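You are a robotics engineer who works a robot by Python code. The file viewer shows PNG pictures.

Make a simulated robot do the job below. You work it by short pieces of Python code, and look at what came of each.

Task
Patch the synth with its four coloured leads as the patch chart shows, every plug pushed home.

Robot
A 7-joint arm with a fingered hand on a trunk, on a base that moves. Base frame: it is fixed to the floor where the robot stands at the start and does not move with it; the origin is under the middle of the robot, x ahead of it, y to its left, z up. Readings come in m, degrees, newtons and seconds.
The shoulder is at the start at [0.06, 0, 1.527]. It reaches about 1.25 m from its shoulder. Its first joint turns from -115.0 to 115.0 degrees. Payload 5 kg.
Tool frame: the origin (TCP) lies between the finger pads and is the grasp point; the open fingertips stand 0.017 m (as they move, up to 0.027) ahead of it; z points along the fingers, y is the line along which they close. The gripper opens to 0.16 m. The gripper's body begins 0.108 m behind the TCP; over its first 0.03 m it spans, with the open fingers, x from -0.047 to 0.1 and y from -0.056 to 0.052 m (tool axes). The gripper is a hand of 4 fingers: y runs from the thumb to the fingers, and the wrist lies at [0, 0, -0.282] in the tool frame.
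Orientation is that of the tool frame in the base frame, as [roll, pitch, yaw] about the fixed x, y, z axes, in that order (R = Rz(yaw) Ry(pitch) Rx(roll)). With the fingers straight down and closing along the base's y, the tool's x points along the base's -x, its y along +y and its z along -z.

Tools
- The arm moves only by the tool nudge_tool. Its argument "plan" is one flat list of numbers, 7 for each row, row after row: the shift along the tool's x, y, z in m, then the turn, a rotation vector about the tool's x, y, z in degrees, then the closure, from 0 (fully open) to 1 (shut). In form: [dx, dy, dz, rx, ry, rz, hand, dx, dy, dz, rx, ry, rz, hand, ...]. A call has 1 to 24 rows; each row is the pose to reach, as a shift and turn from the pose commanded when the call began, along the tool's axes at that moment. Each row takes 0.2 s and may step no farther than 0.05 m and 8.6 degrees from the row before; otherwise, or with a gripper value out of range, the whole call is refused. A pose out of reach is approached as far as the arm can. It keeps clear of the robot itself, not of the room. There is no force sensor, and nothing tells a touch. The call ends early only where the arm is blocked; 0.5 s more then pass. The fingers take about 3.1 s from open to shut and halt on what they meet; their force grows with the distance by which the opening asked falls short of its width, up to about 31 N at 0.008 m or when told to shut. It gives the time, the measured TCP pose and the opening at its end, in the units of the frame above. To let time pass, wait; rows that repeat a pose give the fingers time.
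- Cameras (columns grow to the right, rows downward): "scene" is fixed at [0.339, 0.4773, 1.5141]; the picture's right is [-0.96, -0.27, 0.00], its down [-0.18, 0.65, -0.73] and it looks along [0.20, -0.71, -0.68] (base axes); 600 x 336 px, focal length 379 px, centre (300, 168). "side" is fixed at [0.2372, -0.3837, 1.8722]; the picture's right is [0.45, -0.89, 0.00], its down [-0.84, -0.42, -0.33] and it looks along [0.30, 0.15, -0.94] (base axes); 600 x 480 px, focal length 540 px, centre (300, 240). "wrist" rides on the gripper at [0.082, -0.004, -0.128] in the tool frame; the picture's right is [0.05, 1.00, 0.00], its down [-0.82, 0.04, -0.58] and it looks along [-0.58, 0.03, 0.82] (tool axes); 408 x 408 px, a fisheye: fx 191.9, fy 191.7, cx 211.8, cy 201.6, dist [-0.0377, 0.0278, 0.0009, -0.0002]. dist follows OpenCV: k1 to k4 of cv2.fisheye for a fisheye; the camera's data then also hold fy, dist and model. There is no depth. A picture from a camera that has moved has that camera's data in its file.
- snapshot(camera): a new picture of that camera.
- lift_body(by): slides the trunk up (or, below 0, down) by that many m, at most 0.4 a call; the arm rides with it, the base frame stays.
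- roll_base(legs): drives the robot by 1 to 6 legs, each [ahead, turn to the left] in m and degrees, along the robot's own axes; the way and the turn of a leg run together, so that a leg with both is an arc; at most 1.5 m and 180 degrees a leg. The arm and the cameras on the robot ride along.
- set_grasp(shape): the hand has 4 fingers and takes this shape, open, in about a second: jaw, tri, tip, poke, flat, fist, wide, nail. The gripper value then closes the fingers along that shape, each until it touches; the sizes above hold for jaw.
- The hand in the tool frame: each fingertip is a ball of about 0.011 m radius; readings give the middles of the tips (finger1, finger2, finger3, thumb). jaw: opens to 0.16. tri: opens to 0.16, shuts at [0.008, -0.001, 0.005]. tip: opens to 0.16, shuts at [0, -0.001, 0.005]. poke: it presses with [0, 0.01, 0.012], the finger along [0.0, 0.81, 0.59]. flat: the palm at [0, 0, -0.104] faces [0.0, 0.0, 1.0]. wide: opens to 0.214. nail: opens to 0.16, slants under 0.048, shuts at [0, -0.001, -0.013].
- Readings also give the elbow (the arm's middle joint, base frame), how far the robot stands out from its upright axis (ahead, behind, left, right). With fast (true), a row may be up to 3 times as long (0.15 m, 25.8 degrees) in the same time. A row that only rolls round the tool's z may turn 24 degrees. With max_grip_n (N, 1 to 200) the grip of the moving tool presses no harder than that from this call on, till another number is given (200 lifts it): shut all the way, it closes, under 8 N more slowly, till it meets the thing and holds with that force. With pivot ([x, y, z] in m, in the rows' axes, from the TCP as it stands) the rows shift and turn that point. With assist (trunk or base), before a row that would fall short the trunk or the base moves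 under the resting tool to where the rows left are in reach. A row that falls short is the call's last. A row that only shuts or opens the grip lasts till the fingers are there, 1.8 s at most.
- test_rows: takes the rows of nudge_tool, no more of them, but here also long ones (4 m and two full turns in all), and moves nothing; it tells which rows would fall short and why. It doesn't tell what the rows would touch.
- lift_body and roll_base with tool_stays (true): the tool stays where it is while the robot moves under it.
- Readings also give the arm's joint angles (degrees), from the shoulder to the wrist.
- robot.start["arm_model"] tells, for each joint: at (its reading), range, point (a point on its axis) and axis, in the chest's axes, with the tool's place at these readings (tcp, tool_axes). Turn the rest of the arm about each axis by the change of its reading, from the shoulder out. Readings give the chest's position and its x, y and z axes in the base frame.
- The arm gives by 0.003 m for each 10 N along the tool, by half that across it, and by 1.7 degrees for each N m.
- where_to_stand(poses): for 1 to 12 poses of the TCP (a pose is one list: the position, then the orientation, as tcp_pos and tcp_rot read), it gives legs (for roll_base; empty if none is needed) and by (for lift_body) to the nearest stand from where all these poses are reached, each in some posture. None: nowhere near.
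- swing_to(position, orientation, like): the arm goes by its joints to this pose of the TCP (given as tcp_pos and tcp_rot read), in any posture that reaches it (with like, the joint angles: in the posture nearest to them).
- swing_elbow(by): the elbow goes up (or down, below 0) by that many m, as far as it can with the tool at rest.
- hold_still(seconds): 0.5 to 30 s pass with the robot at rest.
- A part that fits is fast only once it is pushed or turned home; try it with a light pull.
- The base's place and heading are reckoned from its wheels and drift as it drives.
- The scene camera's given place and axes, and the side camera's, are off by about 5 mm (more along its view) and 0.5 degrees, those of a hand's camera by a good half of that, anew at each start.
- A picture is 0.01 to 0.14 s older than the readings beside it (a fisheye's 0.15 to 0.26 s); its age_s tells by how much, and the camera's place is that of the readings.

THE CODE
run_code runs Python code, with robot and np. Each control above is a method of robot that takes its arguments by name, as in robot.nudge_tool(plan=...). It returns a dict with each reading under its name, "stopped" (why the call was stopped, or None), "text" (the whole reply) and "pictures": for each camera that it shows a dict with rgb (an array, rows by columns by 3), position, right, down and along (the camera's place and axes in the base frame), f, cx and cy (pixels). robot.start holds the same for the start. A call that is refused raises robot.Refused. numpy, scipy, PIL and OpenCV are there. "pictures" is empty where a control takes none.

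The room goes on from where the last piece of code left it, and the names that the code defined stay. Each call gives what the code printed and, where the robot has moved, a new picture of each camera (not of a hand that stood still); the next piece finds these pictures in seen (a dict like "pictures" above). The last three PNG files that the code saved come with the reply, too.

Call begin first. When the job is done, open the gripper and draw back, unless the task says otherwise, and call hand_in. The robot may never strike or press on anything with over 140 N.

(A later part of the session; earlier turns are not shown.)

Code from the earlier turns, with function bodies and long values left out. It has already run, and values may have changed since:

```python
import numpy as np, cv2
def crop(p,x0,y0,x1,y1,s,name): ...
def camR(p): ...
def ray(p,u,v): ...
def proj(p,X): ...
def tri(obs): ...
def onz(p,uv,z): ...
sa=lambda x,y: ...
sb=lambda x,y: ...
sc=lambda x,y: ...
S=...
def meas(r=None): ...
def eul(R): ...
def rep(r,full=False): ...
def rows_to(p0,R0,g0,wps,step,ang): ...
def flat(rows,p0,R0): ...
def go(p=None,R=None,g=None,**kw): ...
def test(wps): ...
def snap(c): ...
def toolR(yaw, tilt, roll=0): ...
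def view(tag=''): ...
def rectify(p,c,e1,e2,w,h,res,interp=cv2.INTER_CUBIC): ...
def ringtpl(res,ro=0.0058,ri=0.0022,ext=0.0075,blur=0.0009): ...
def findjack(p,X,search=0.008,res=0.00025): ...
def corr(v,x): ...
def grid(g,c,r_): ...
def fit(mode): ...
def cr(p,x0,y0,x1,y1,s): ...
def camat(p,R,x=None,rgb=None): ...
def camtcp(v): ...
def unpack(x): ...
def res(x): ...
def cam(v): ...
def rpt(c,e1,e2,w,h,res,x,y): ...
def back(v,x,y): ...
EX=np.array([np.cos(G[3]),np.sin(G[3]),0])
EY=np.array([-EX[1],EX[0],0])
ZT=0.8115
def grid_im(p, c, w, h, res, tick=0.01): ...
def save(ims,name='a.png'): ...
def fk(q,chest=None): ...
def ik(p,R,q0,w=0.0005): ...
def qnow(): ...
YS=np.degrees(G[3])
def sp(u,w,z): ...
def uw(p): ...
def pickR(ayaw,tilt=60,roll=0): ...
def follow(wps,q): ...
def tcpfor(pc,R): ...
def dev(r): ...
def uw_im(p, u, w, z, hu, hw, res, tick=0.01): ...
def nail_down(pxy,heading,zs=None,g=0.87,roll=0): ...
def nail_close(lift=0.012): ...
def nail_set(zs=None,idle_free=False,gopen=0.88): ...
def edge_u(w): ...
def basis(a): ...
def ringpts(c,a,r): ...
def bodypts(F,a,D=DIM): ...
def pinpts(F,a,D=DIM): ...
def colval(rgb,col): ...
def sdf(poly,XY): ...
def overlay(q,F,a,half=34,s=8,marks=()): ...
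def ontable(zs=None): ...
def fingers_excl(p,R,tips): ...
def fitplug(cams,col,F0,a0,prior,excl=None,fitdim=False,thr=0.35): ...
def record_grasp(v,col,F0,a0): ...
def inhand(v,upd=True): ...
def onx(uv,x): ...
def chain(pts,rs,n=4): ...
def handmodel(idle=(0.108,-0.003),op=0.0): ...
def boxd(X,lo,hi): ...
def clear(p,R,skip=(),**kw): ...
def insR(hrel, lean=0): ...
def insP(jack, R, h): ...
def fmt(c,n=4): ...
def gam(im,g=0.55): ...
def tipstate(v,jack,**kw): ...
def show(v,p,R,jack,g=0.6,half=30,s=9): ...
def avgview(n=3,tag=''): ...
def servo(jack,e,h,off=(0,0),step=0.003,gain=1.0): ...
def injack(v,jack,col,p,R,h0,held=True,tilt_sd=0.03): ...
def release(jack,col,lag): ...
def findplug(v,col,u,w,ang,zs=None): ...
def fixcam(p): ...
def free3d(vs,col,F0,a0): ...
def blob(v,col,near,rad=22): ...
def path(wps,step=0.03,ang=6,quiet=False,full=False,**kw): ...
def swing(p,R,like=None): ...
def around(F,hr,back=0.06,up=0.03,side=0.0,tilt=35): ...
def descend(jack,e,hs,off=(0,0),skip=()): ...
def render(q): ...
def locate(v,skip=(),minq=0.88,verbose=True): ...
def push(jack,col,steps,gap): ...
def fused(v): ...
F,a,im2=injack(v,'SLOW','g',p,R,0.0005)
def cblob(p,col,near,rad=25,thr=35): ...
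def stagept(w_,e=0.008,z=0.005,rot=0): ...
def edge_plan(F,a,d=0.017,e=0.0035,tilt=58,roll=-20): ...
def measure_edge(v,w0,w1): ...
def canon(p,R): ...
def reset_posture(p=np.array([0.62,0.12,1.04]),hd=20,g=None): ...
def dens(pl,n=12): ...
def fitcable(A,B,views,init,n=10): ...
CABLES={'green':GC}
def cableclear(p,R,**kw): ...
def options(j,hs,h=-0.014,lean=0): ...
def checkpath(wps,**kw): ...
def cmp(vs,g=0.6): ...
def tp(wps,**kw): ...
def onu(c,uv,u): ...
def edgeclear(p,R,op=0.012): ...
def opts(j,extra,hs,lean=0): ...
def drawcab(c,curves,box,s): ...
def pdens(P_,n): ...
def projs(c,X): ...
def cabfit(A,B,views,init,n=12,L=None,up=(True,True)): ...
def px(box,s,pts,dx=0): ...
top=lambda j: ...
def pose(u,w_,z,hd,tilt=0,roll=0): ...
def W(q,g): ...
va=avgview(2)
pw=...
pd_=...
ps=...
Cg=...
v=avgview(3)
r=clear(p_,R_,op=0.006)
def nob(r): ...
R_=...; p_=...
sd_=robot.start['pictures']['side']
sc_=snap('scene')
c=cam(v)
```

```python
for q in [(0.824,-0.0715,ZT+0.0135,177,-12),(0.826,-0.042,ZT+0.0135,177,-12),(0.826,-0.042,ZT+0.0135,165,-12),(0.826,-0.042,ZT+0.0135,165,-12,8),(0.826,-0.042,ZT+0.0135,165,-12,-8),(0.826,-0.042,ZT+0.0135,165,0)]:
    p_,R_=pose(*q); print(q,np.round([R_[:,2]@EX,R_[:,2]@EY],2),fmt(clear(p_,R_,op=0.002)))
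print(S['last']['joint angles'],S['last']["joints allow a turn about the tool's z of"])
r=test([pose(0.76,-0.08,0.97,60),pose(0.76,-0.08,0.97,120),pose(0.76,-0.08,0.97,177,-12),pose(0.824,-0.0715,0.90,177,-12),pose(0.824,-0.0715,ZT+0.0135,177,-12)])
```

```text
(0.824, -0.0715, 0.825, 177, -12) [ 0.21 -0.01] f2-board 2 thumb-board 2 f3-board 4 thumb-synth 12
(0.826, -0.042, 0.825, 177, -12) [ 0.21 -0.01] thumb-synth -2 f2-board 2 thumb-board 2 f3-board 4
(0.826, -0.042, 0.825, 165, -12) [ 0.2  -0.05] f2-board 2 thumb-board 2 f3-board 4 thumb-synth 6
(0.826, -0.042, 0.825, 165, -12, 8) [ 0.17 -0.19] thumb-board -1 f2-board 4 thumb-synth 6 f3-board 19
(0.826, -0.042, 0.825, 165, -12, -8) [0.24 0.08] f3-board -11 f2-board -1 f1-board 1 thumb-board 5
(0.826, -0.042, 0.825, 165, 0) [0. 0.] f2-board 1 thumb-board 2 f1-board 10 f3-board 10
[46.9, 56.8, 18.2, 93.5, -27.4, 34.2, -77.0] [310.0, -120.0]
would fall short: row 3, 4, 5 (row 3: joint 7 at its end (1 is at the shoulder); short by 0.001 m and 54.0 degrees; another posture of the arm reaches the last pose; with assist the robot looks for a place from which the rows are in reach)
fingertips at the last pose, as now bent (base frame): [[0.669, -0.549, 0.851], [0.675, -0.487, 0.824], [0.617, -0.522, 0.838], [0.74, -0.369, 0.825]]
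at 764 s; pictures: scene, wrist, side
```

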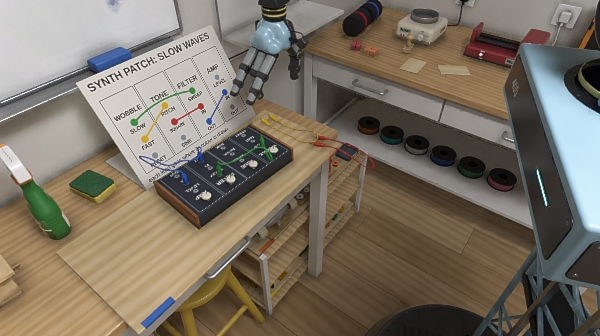

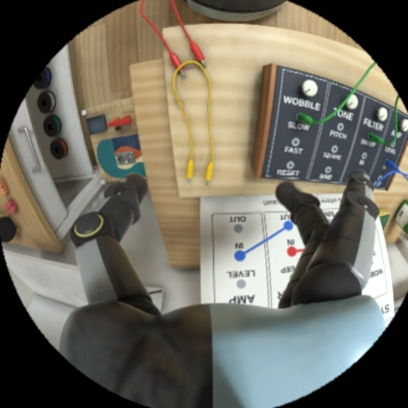

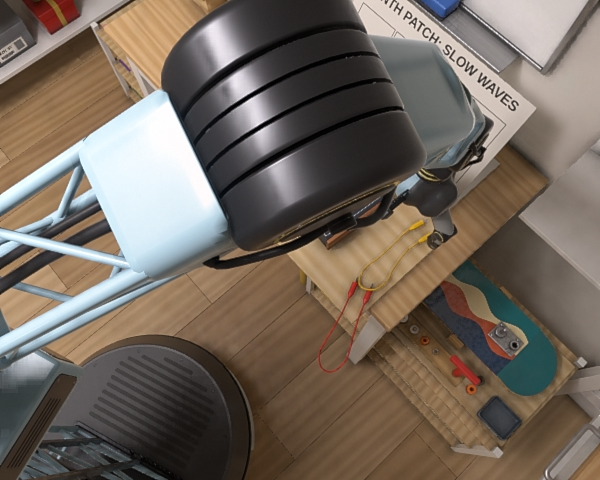

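```python
r=stagept(0.37); print(type(r), uw(r[0]), np.round(r[1],2))
seq=[(0.72,-0.08,0.98,-10),(0.72,-0.08,0.98,-70),(0.72,-0.08,0.98,-130),(0.74,-0.08,0.97,-190,-12),(0.815,-0.0715,0.89,-190,-12)]
for q in seq:
    p_,R_=pose(*q); print(q,fmt(clear(p_,R_,op=0.004)))
go(g=0.85)
tp([W(q,0.88) for q in seq],step=0.025,ang=8)
v=avgview(3); print(S['last']['elbow'],S['last']['joint angles'])
F1,a1,an1,im1=findplug(v,'y',0.837,-0.072,-5)
F2,a2,an2,im2=findplug(v,'y',0.835,-0.103,-3)
save([im1,im2])
```

```text
<class 'tuple'> [0.5453 0.3699 0.8165] [[-0.36 -0.93  0.  ]
 [-0.93  0.36  0.  ]
 [ 0.    0.   -1.  ]]
(0.72, -0.08, 0.98, -10) f1-SLOW 86 f3-SLOW 106 f1-knob0 112 f1-synth 120
(0.72, -0.08, 0.98, -70) f3-chart 102 f1-chart 116 f1-synth 121 f2-synth 130
(0.72, -0.08, 0.98, -130) f1-chart 126 thumb-synth 127 thumb-SLOW 131 f2-synth 140
(0.74, -0.08, 0.97, -190, -12) thumb-synth 115 thumb-SLOW 125 f2-synth 137 f2-board 147
(0.815, -0.0715, 0.89, -190, -12) thumb-synth 47 f2-board 67 thumb-board 67 f3-board 69
t 766.7 stop None p [ 0.6508 -0.3972  0.9754] rot [-180.0, 0.1, 153.5] w 0.0256 dp_mm [-0.7  0.2  0.4] dR [-0.04 -0.09 -0.31]
would fall short: row 4, 5 (row 4: joint 7 at its end (1 is at the shoulder); short by 0.002 m and 30.0 degrees; another posture of the arm reaches the last pose; with assist the robot looks for a place from which the rows are in reach)
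fingertips at the last pose, as now bent (base frame): [[0.646, -0.541, 0.916], [0.687, -0.442, 0.889], [0.6, -0.505, 0.901], [0.715, -0.403, 0.891]]
Traceback (most recent call last):
  File "code162", line 6, in <module>
    tp([W(q,0.88) for q in seq],step=0.025,ang=8)
    ~~^^^^^^^^^^^^^^^^^^^^^^^^^^^^^^^^^^^^^^^^^^^
  File "code115", line 3, in tp
    if not r['text'].startswith('every row'): raise RuntimeError('not reachable')
                                              ^^^^^^^^^^^^^^^^^^^^^^^^^^^^^^^^^^^
RuntimeError: not reachable
at 767 s; pictures: scene, wrist, side
```

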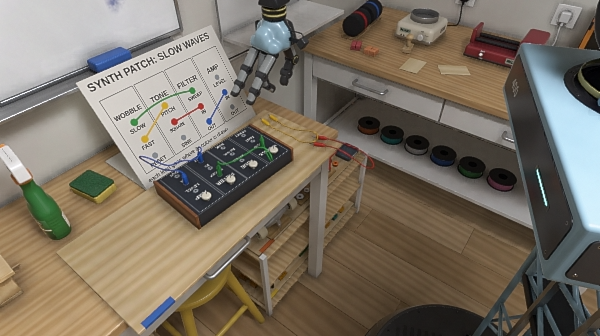

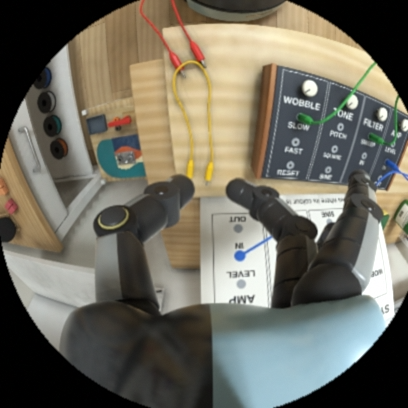

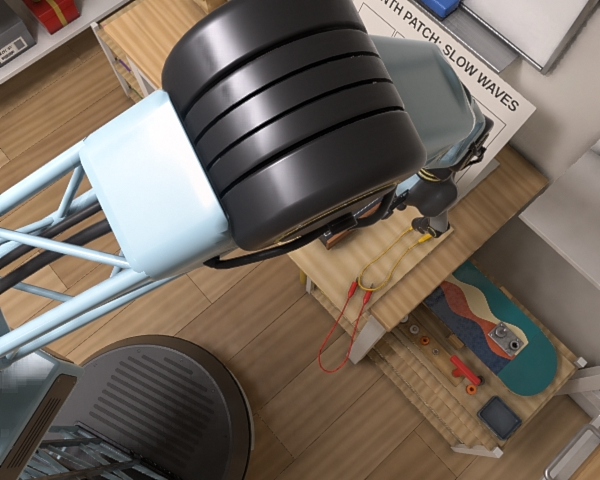

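```python
am=robot.start['arm_model']
print(am if not isinstance(am,dict) else {k:(x if k!='joints' else [(j['range']) for j in x]) for k,x in am.items()})
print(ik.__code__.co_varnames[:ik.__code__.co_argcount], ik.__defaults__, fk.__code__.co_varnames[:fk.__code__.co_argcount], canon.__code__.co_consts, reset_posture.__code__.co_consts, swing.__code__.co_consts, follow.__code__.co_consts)
```

```text
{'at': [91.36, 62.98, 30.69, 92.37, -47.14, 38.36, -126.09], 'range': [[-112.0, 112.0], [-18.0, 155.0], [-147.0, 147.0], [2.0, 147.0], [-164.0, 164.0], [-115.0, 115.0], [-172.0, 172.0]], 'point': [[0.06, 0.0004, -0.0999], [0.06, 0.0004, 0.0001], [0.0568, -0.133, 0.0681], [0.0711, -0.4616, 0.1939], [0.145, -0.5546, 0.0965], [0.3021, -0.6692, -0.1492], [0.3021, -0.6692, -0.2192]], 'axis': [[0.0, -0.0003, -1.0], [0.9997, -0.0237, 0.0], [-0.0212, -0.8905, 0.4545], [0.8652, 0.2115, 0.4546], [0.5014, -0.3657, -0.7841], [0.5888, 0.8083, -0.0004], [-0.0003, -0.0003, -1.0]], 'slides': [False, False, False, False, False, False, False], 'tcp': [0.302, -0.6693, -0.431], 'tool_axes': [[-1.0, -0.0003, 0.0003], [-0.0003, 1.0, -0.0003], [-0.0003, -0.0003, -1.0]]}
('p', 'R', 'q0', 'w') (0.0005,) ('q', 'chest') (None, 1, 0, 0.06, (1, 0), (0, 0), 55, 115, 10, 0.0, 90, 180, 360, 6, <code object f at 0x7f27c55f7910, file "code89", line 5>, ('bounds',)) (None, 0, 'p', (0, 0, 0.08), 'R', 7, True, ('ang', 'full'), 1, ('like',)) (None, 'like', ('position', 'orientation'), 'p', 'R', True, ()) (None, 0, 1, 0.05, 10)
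at 767 s; pictures: none, as the robot has not moved
```

```python
tp([W(q,0.88) for q in [(0.72,-0.08,0.98,-10),(0.72,-0.08,0.98,-100)]],step=0.025,ang=8)
tp([W(q,0.88) for q in [(0.74,-0.08,0.97,-190,-12),(0.815,-0.0715,0.89,-190,-12)]],step=0.025,ang=8)
v=avgview(3); print(S['last']['elbow'],S['last']['joint angles'])
F1,a1,an1,im1=findplug(v,'y',0.837,-0.072,-5)
F2,a2,an2,im2=findplug(v,'y',0.835,-0.103,-3)
save([im1,im2])
```

```text
every row is in reach
fingertips at the last pose, as now bent (base frame): [[0.73, -0.44, 1.0], [0.628, -0.403, 0.979], [0.693, -0.487, 0.998], [0.59, -0.374, 0.981]]
t 770.2 stop None p [ 0.6122 -0.3898  0.9836] rot [180.0, -0.2, 53.5] w 0.0203 dp_mm [ 0.6  0.4 -1.4] dR [ 0.16 -0.12 -0.31]
every row is in reach
fingertips at the last pose, as now bent (base frame): [[0.646, -0.541, 0.916], [0.687, -0.441, 0.889], [0.601, -0.504, 0.9], [0.713, -0.406, 0.891]]
t 774.1 stop None p [ 0.6958 -0.4257  0.8949] rot [180.0, -12.1, -36.2] w 0.0203 dp_mm [-2.5 -1.6  0. ] dR [-0.06 -0.08 -0.01]
[0.4899, -0.188, 1.5548] [22.0, 64.7, -16.2, 90.7, 44.9, 18.3, 56.6]
face [ 0.832  -0.0729  0.8165] dir -8.0 bias 0.34
face [ 0.8291 -0.1048  0.8165] dir -5.7 bias 0.42
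at 775 s; pictures: scene, wrist, side, a.png
```

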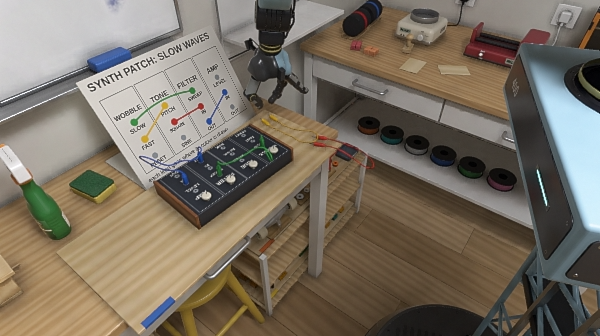

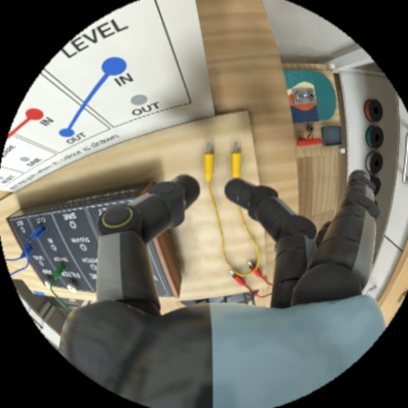

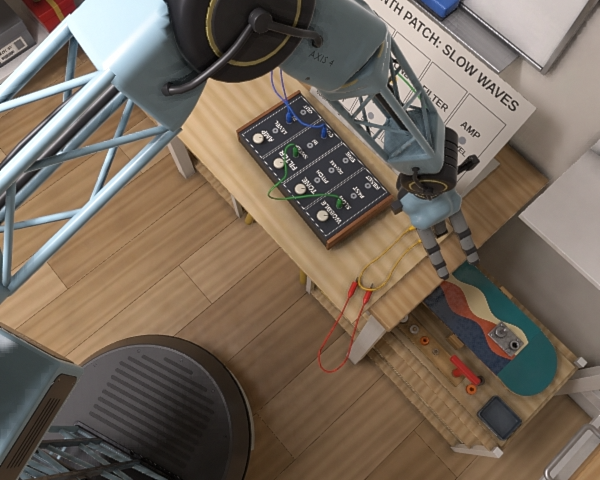

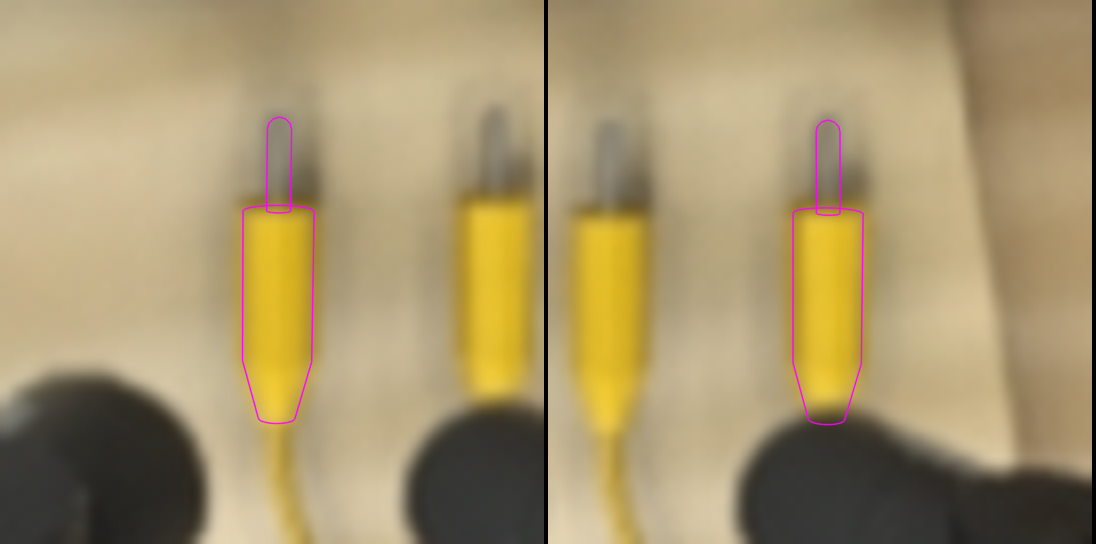

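```python
qa=(0.822,-0.069,ZT+0.0140,-200,-12); qb=(0.825,-0.040,ZT+0.0140,-205,-12)
for q in (qa,qb):
    p_,R_=pose(*q); r=clear(p_,R_,op=0.002); print(q,fmt(r),'|',fmt(nob(r)))
tp([W((0.822,-0.069,ZT+0.04,-200,-12),0.905)],step=0.015)
va=view()
tp([W(qa,0.905)],step=0.006)
vb=view()
save([cr(va,140,120,290,260,4),cr(vb,140,120,290,260,4)])
```

```text
(0.822, -0.069, 0.8255, -200, -12) f2-board 2 thumb-board 2 f3-board 5 thumb-synth 16 | thumb-synth 16 thumb-chart 33 f2-chart 47 cam-chart 57
(0.825, -0.04, 0.8255, -205, -12) f2-board 2 thumb-board 2 f3-board 5 thumb-synth 11 | thumb-synth 11 thumb-chart 27 f2-synth 42 f2-chart 43
every row is in reach
fingertips at the last pose, as now bent (base frame): [[0.634, -0.53, 0.877], [0.692, -0.44, 0.85], [0.596, -0.486, 0.862], [0.723, -0.409, 0.852]]
t 775.9 stop None p [ 0.7059 -0.4244  0.8539] rot [-179.8, -11.9, -46.6] w 0.0156 dp_mm [ 0.2  0.3 -2.5] dR [ 0.21 -0.07 -0.37]
every row is in reach
fingertips at the last pose, as now bent (base frame): [[0.634, -0.53, 0.851], [0.694, -0.437, 0.824], [0.593, -0.488, 0.839], [0.721, -0.412, 0.826]]
t 777.8 stop None p [ 0.7035 -0.4253  0.8297] rot [-179.9, -11.9, -46.5] w 0.0156 dp_mm [-2.2 -0.6 -0.7] dR [ 0.14 -0.   -0.29]
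at 778 s; pictures: scene, wrist, side, a.png
```

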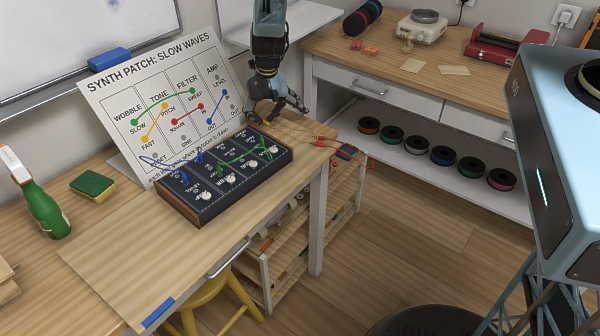

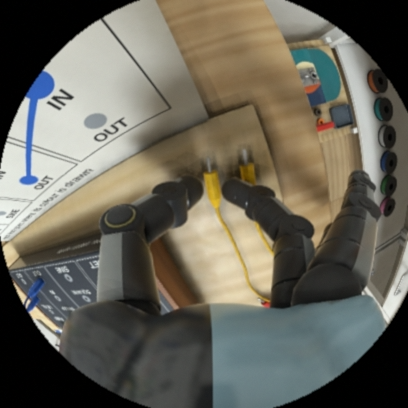

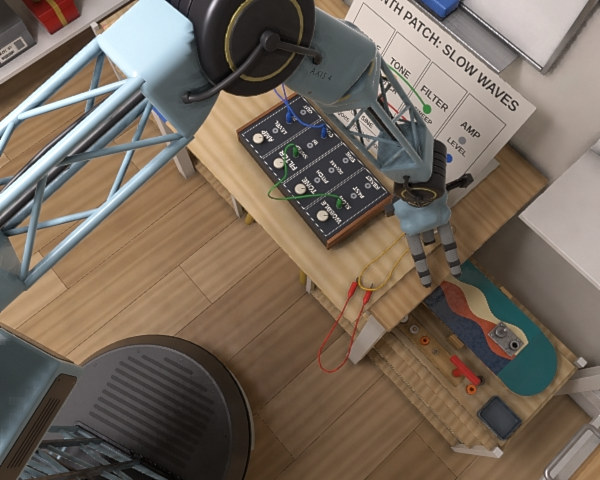

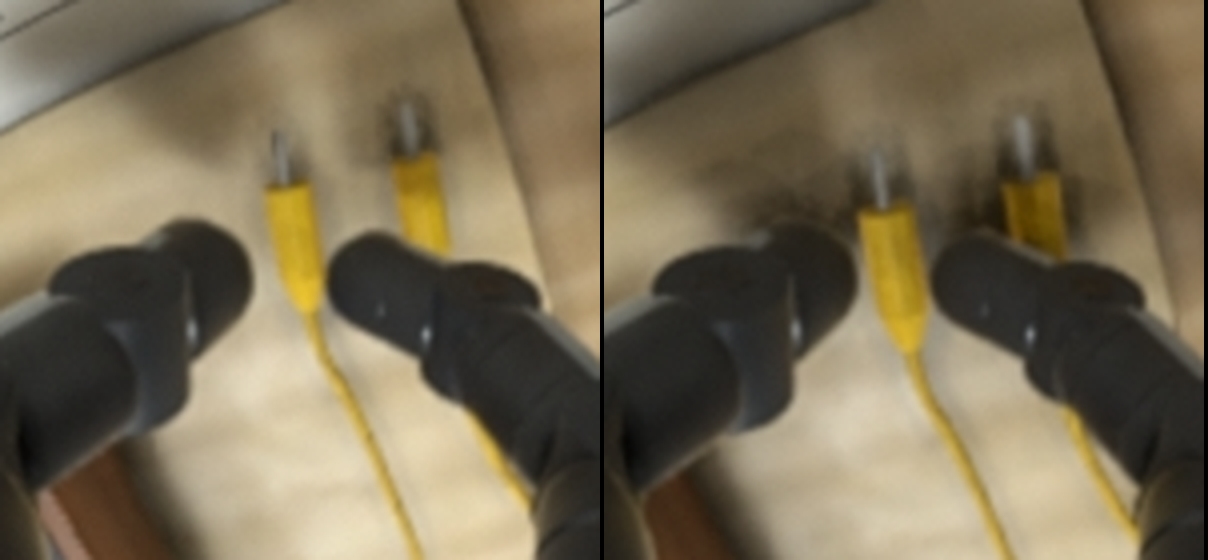

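```python
tp([W((0.825,-0.036,ZT+0.0145,-205,-12),0.905)],step=0.003)
va=view()
tp([W((0.825,-0.040,ZT+0.0155,-205,-12),0.89),W((0.82,-0.045,ZT+0.05,-205,-12),0.89),W((0.812,-0.09,ZT+0.075,-187,-5),0.8)],step=0.012)
v=avgview(3)
save([cr(va,140,120,290,260,4),cr(v,140,100,290,240,4)])
```

```text
every row is in reach
fingertips at the last pose, as now bent (base frame): [[0.642, -0.495, 0.852], [0.71, -0.408, 0.825], [0.605, -0.449, 0.839], [0.739, -0.384, 0.827]]
t 781.0 stop None p [ 0.7229 -0.3955  0.8314] rot [-179.7, -11.9, -51.1] w 0.0157 dp_mm [-0.1  0.8  0.5] dR [ 0.26 -0.17  0.15]
every row is in reach
fingertips at the last pose, as now bent (base frame): [[0.643, -0.56, 0.909], [0.679, -0.455, 0.885], [0.593, -0.527, 0.904], [0.699, -0.423, 0.887]]
t 783.8 stop None p [ 0.6877 -0.4405  0.8913] rot [179.9, -5.2, -33.1] w 0.0325 dp_mm [-0.3 -0.7 -0.2] dR [-0.19 -0.11  0.08]
at 784 s; pictures: scene, wrist, side, a.png
```

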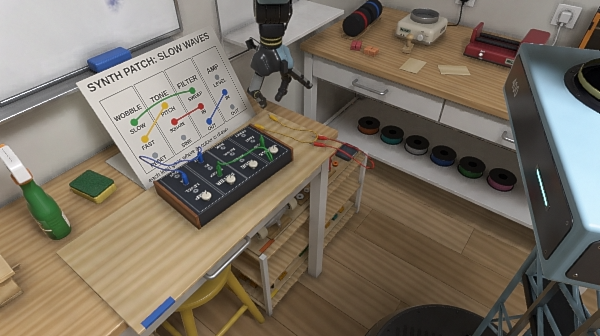

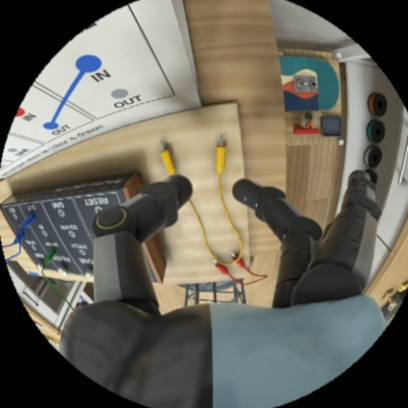

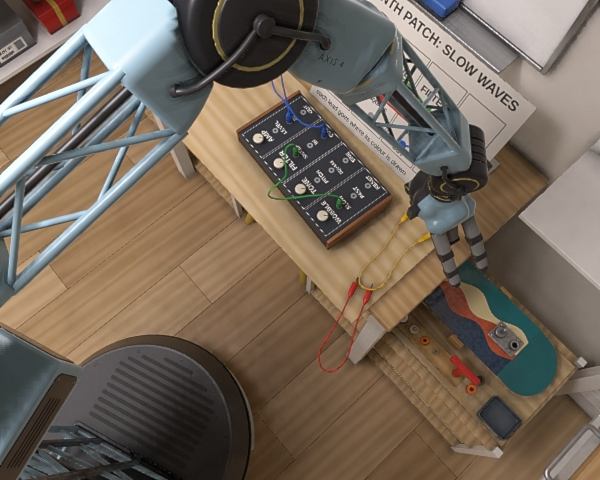

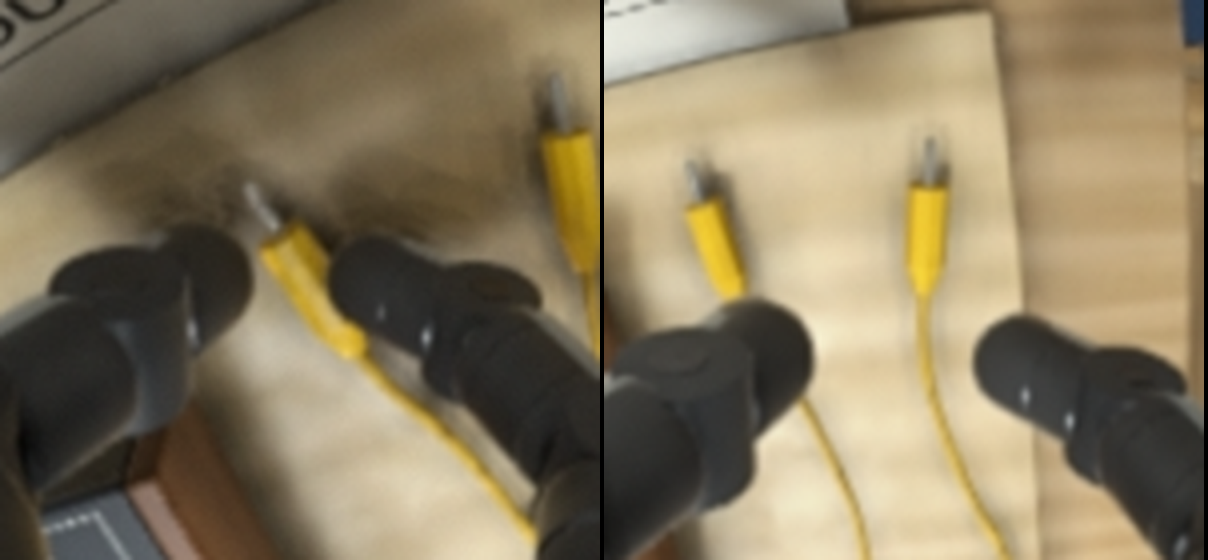

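```python
tp([W((0.80,-0.10,0.93,-186,0),0.8)],step=0.02)
robot.set_grasp(shape='nail'); S['g']=0
tp([W((0.80,-0.10,0.93,-186,0),0.75)])
robot.hold_still(seconds=1.5)
tp([W((0.815,-0.103,0.875,-186,0),0.8)],step=0.02)
v=avgview(3)
F1,a1,an1,im1=findplug(v,'y',0.832,-0.042,8)
F,a,an,im=findplug(v,'y',0.830,-0.105,-5)
save([im1,im])
```

```text
every row is in reach
fingertips at the last pose, as now bent (base frame): [[0.632, -0.566, 0.95], [0.659, -0.467, 0.929], [0.581, -0.534, 0.95], [0.689, -0.419, 0.931]]
t 785.4 stop None p [ 0.6723 -0.444   0.9341] rot [179.9, -0.1, -31.9] w 0.0325 dp_mm [-0.9 -0.3 -0.9] dR [-0.14 -0.03  0.29]
every row is in reach
fingertips at the last pose, as now bent (base frame): [[0.632, -0.566, 0.95], [0.626, -0.519, 0.928], [0.581, -0.534, 0.95], [0.722, -0.367, 0.93]]
t 789.7 stop None p [ 0.6723 -0.4439  0.9341] rot [179.9, -0.1, -31.9] w 0.0397 dp_mm [-0.9 -0.2 -0.9] dR [-0.14 -0.03  0.29]
every row is in reach
fingertips at the last pose, as now bent (base frame): [[0.645, -0.573, 0.893], [0.669, -0.478, 0.891], [0.595, -0.54, 0.893], [0.703, -0.425, 0.894]]
t 792.2 stop None p [ 0.6843 -0.4538  0.8809] rot [179.9, 0.0, -31.9] w 0.0317 dp_mm [-1.  -0.8  0.9] dR [-0.08  0.05  0.29]
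face [ 0.8293 -0.0392  0.8165] dir 11.3 bias 0.38
face [ 0.828  -0.1044  0.8165] dir -5.4 bias 0.34
at 793 s; pictures: scene, wrist, side, a.png
```

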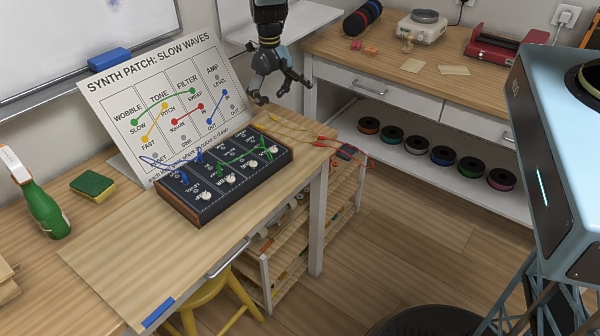

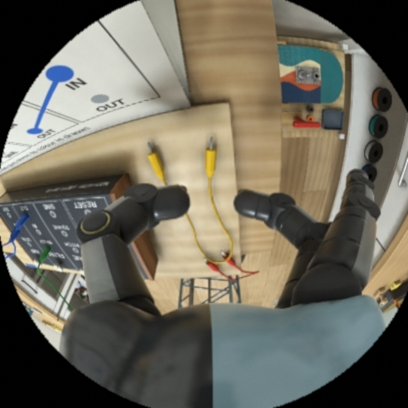

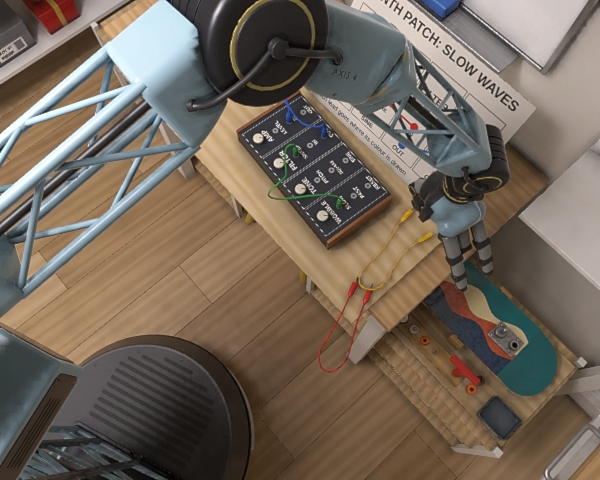

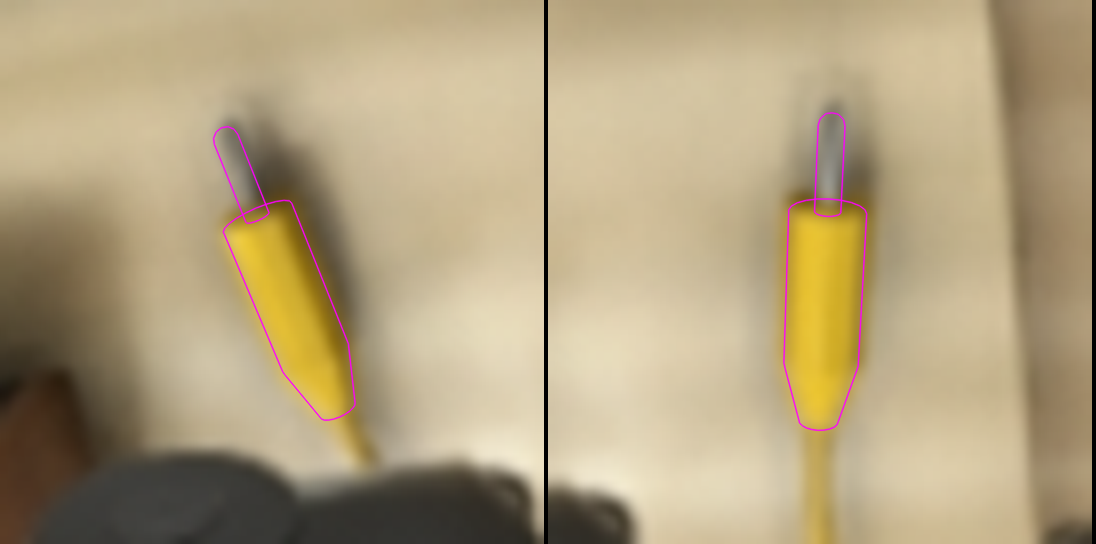

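```python
nail_down(F-a*0.013,YS+an-180,g=0.87)
v=view()
save([cr(v,120,130,300,240,5)])
```

```text
down [ 2.3  0.  -0.3] [0.14 0.03 0.03] 0.022 None
at 799 s; pictures: scene, wrist, side, a.png
```

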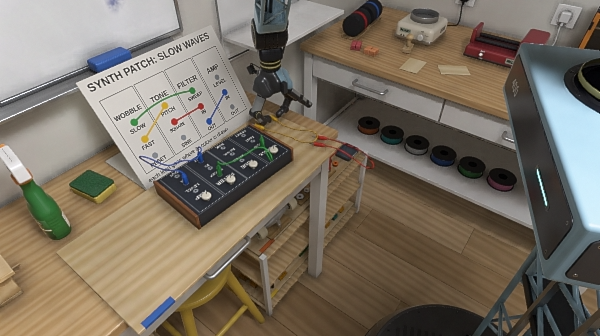

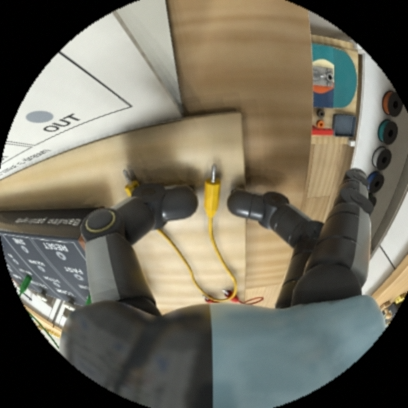

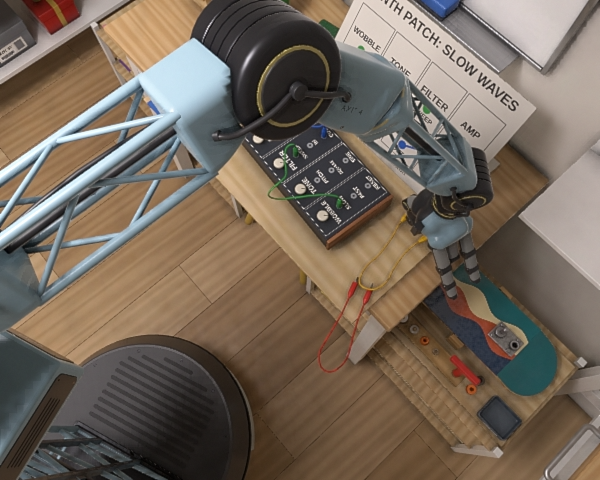

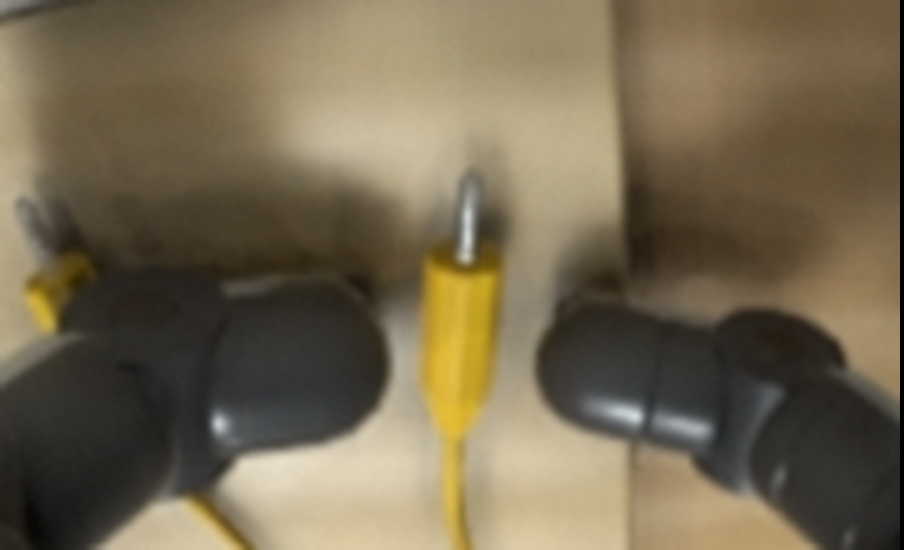

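```python
nail_close(0.02)
v=view()
save([cr(v,120,130,300,240,5)])
```

```text
shut [1.9 0.  0.1] [0.14 0.03 0.03] 0.0049 [[0.0297, 0.1068, -0.0008], [0.0, 0.012, -0.0115], [-0.0304, 0.1033, 0.0008], [-0.0004, -0.0162, -0.0138]]
lift [ 2.  -1.9 -0.1] [0.14 0.03 0.03] 0.0041 [[0.0305, 0.1043, 0.0011], [0.0003, 0.0112, -0.0125], [-0.0301, 0.0988, 0.0021], [-0.0004, -0.0162, -0.0138]]
at 803 s; pictures: scene, wrist, side, a.png
```

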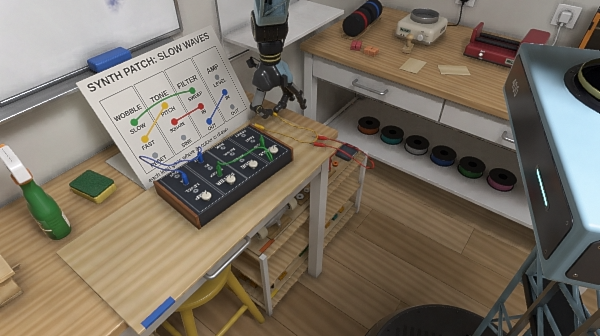

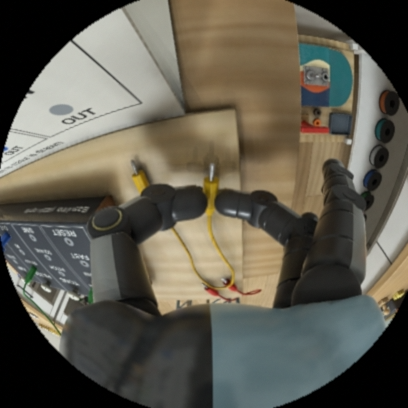

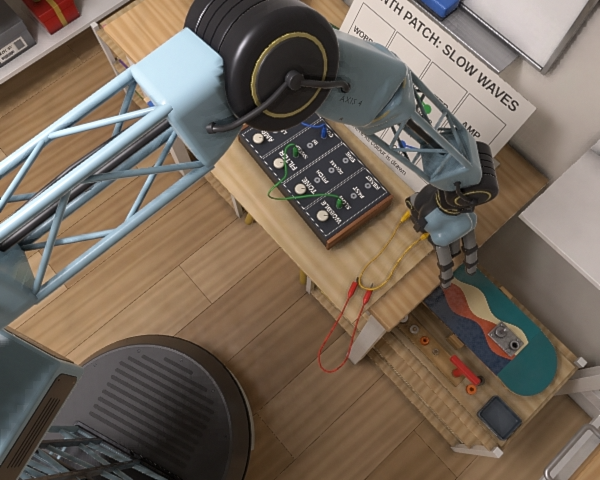

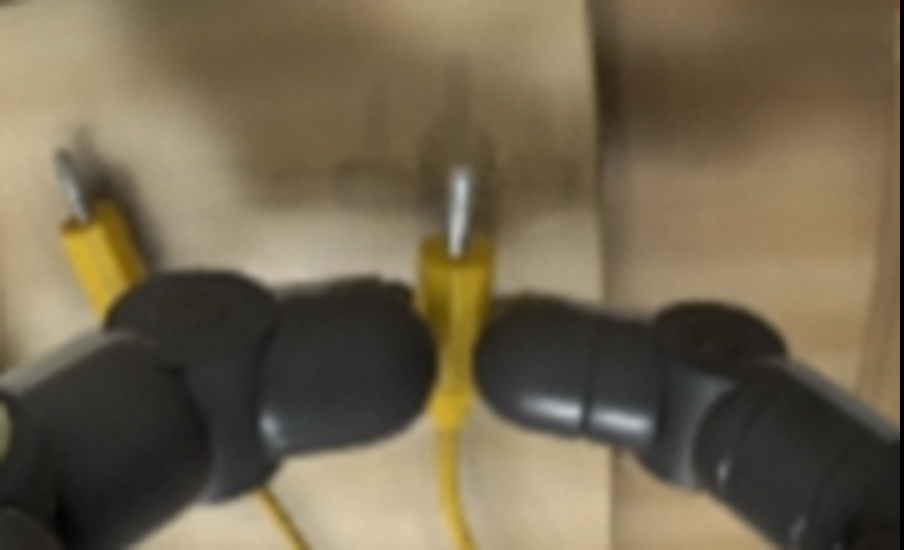

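```python
R0=S['R'].copy()
tp([(sp(0.812,-0.095,0.88),R0,1.0),(sp(0.80,-0.08,0.96),R0,1.0),(sp(0.785,-0.07,1.04),R0,1.0)],step=0.012)
print(S['last']['elbow'],S['last']['gripper_width'])
```

```text
every row is in reach
fingertips at the last pose, as now bent (base frame): [[0.644, -0.514, 1.039], [0.668, -0.419, 1.052], [0.596, -0.478, 1.038], [0.682, -0.396, 1.054]]
t 807.6 stop None p [ 0.6749 -0.409   1.0406] rot [-179.9, 0.1, -31.6] w 0.0032 dp_mm [1.4 0.3 0.6] dR [0.14 0.03 0.03]
[0.4716, -0.1291, 1.6334] 0.0032
at 808 s; pictures: scene, wrist, side
```

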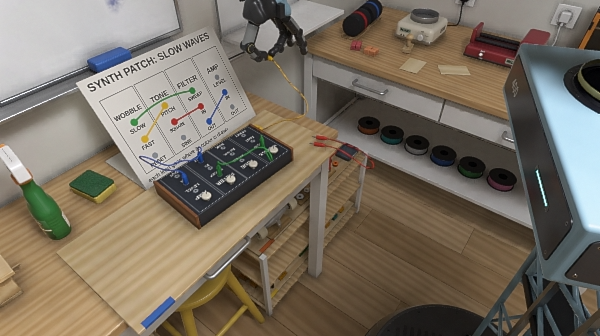

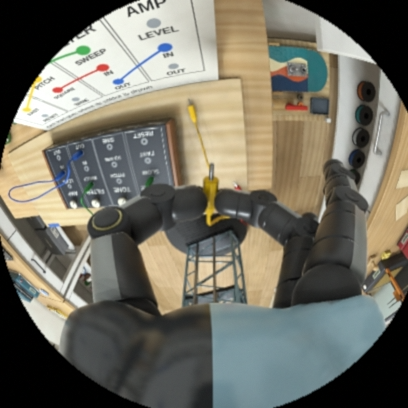

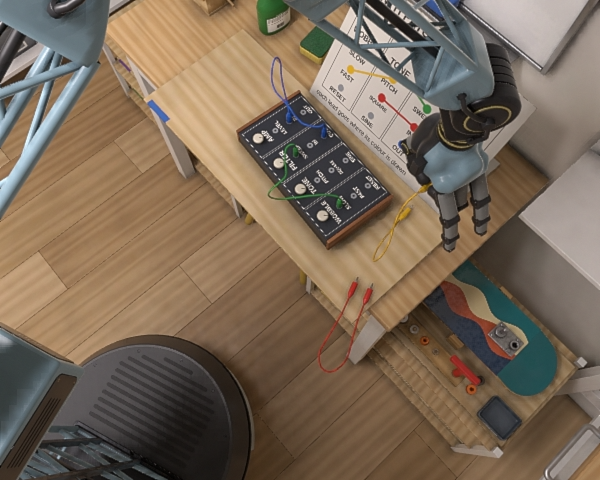

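```python
tp([(sp(0.80,-0.06,1.12),R0,1.0),(sp(0.81,-0.06,1.20),R0,1.0)],step=0.012)
print(S['last']['elbow'],S['last']['gripper_width'],S['last']['joint angles'])
r=test([(sp(0.76,-0.06,1.34),R0),(sp(0.66,0.05,1.35),toolR(YS-220,0)),(sp(0.66,0.42,1.35),toolR(YS-265,0))])
```

```text
every row is in reach
fingertips at the last pose, as now bent (base frame): [[0.673, -0.513, 1.198], [0.694, -0.421, 1.212], [0.623, -0.48, 1.198], [0.709, -0.398, 1.214]]
t 813.6 stop None p [ 0.7005 -0.4108  1.2006] rot [-179.9, 0.1, -31.6] w 0.0032 dp_mm [0.2 0.6 0.6] dR [0.14 0.03 0.03]
[0.4329, -0.1019, 1.6954] 0.0032 [11.5, 46.2, -33.5, 84.6, 28.0, 57.7, 69.6]
every row is in reach
fingertips at the last pose, as now bent (base frame): [[0.673, 0.094, 1.348], [0.767, 0.09, 1.362], [0.696, 0.149, 1.348], [0.792, 0.08, 1.364]]
at 814 s; pictures: scene, wrist, side
```

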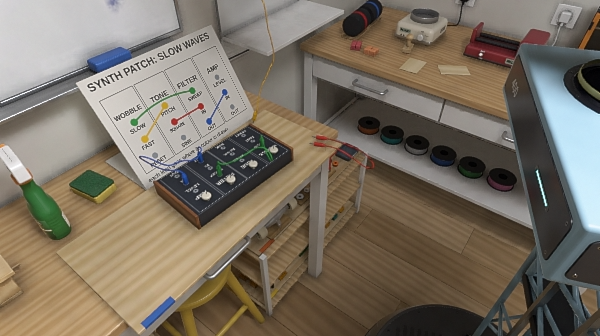

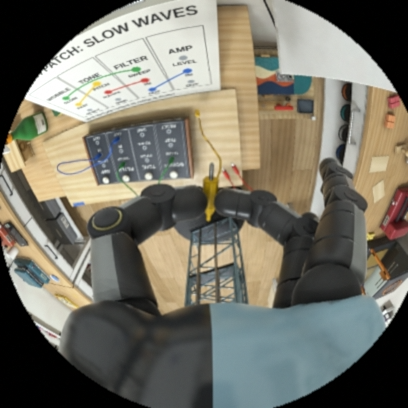

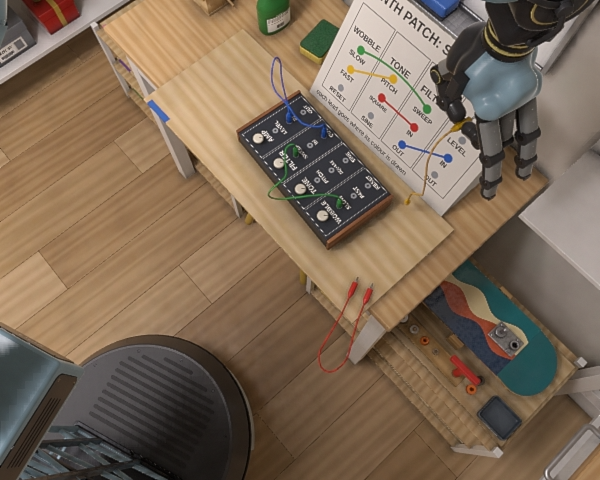

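```python
tp([(sp(0.81,-0.06,1.26),R0,1.0),(sp(0.76,-0.06,1.37),R0,1.0),(sp(0.68,-0.05,1.38),toolR(YS-200,0),1.0)],step=0.01,ang=4)
print(S['last']['elbow'],S['last']['gripper_width'],S['last']['joint angles'])
```

```text
every row is in reach
fingertips at the last pose, as now bent (base frame): [[0.536, -0.437, 1.378], [0.58, -0.353, 1.392], [0.496, -0.392, 1.378], [0.6, -0.334, 1.394]]
t 822.9 stop None p [ 0.589  -0.3445  1.3799] rot [179.7, 0.0, -46.1] w 0.0033 dp_mm [ 0.9  0.5 -0.1] dR [-0.21  0.22  0.09]
[0.2946, -0.0228, 1.8169] 0.0033 [-1.4, 24.3, -45.0, 98.5, 18.5, 64.9, 87.1]
at 823 s; pictures: scene, wrist, side
```

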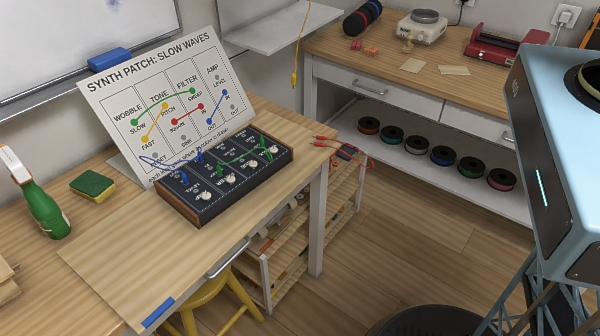

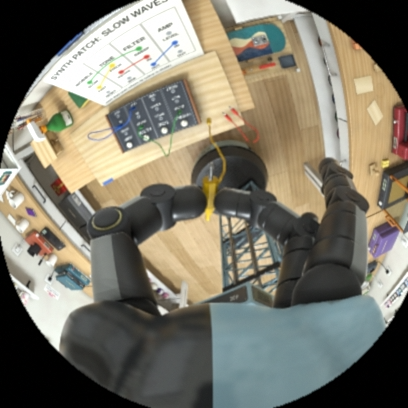

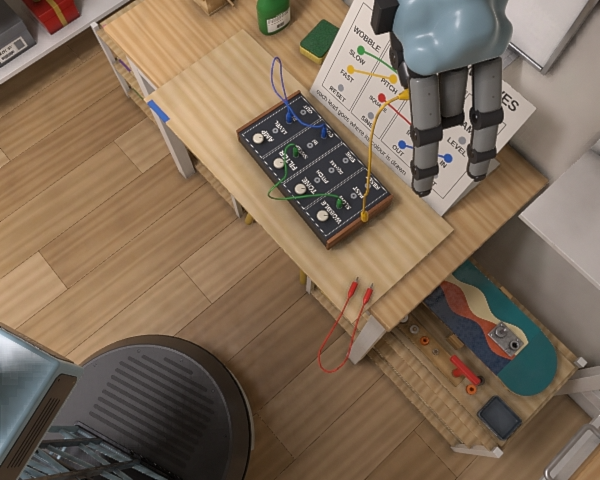

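```python
tp([(sp(0.68,0.15,1.38),toolR(YS-230,0),1.0),(sp(0.68,0.40,1.38),toolR(YS-260,0),1.0),(sp(0.73,0.43,1.33),toolR(YS-265,0),1.0)],step=0.01,ang=4)
robot.hold_still(seconds=3)
print(S['last']['elbow'],S['last']['gripper_width'],S['last']['joint angles'])
```

```text
every row is in reach
fingertips at the last pose, as now bent (base frame): [[0.741, 0.072, 1.328], [0.835, 0.068, 1.342], [0.763, 0.127, 1.328], [0.86, 0.058, 1.344]]
t 838.5 stop None p [0.844  0.0637 1.3305] rot [180.0, -0.2, -110.8] w 0.0038 dp_mm [-0.8  0.1  0.5] dR [-0.19  0.07  0.39]
[0.424, 0.2508, 1.6145] 0.0038 [-40.4, 60.4, -76.3, 73.4, 57.6, 86.8, 172.4]
at 841 s; pictures: scene, wrist, side
```

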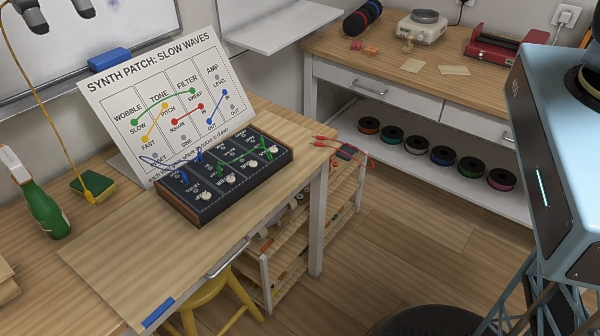

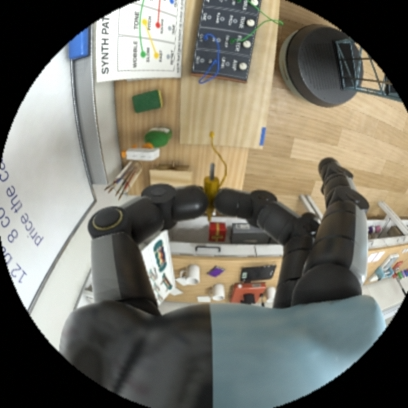

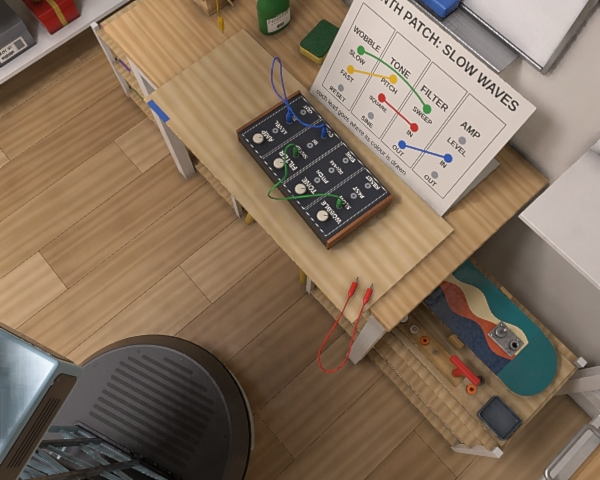

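```python
for rot in (0,35):
    p_,R_=stagept(0.37,0.009,0.005,rot)[:2]; print(rot,uw(p_),np.degrees(np.arctan2(-R_[1,0],-R_[0,0]))-YS)
p_,R_=stagept(0.37,0.009,0.005,0)[:2]; p35,R35=stagept(0.37,0.009,0.005,35)[:2]
r=test([(sp(0.73,0.43,1.2),S['R']),(sp(0.62,0.40,1.0),R_),(p_+[0,0,0.02],R_),(p35,R35)])
q=qnow(); print(q)
for hd in (95,60,130):
    R2=toolR(YS+hd,0)
    print(hd,canon(sp(0.55,0.37,0.82),R2))
```

```text
0 [0.5463 0.3699 0.8165] 94.80000000000001
35 [0.5467 0.369  0.8165] 129.79999999999998
every row is in reach
fingertips at the last pose, as now bent (base frame): [[0.563, 0.037, 0.814], [0.643, 0.087, 0.827], [0.55, 0.096, 0.814], [0.669, 0.093, 0.83]]
[-40.4  60.4 -76.3  73.4  57.6  86.8 172.4]
95 [  -8.4367   65.4635    0.0168  103.5402    0.0035   10.985  -150.3684]
60 [  -8.4366   65.4645    0.0168  103.5356    0.0035   10.9886 -115.3685]
130 [ -8.948   65.4649  -0.5996 103.5442   2.9443  10.9949 172.    ]
at 841 s; pictures: scene, wrist, side
```

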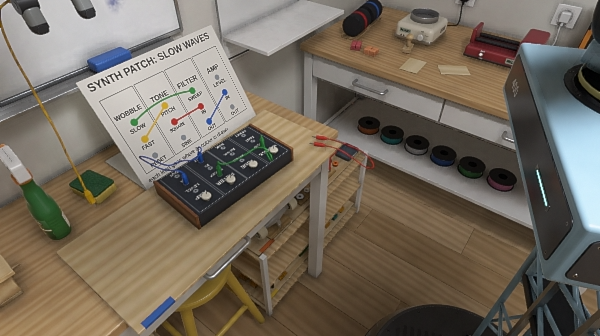

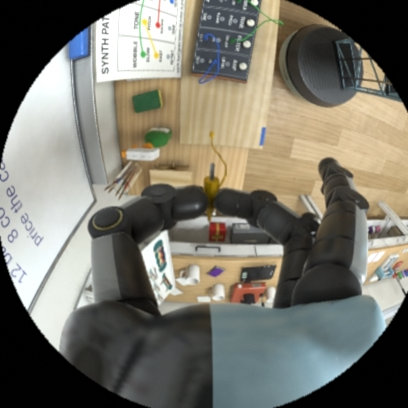

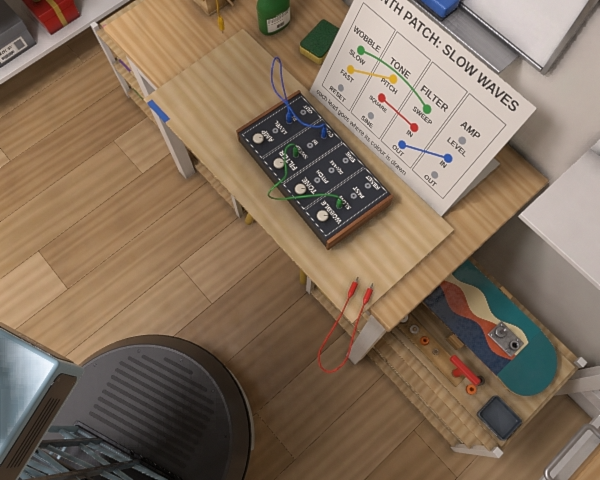

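```python
v=view(); sc_=snap('scene'); sd_=snap('side')
X=tri([(fixcam(sc_),np.array([92,197.5])),(fixcam(sd_),np.array([221,22.5])),(cam(v),np.array([211,134]))]); print(uw(X[0]),X[1],uw(S['p']))
```

```text
[0.7233 0.4743 0.9786] [3.051633071959127, 1.447793973443291, 1.3072403341111922] [0.73 0.43 1.33]
at 842 s; pictures: scene, wrist, side
```

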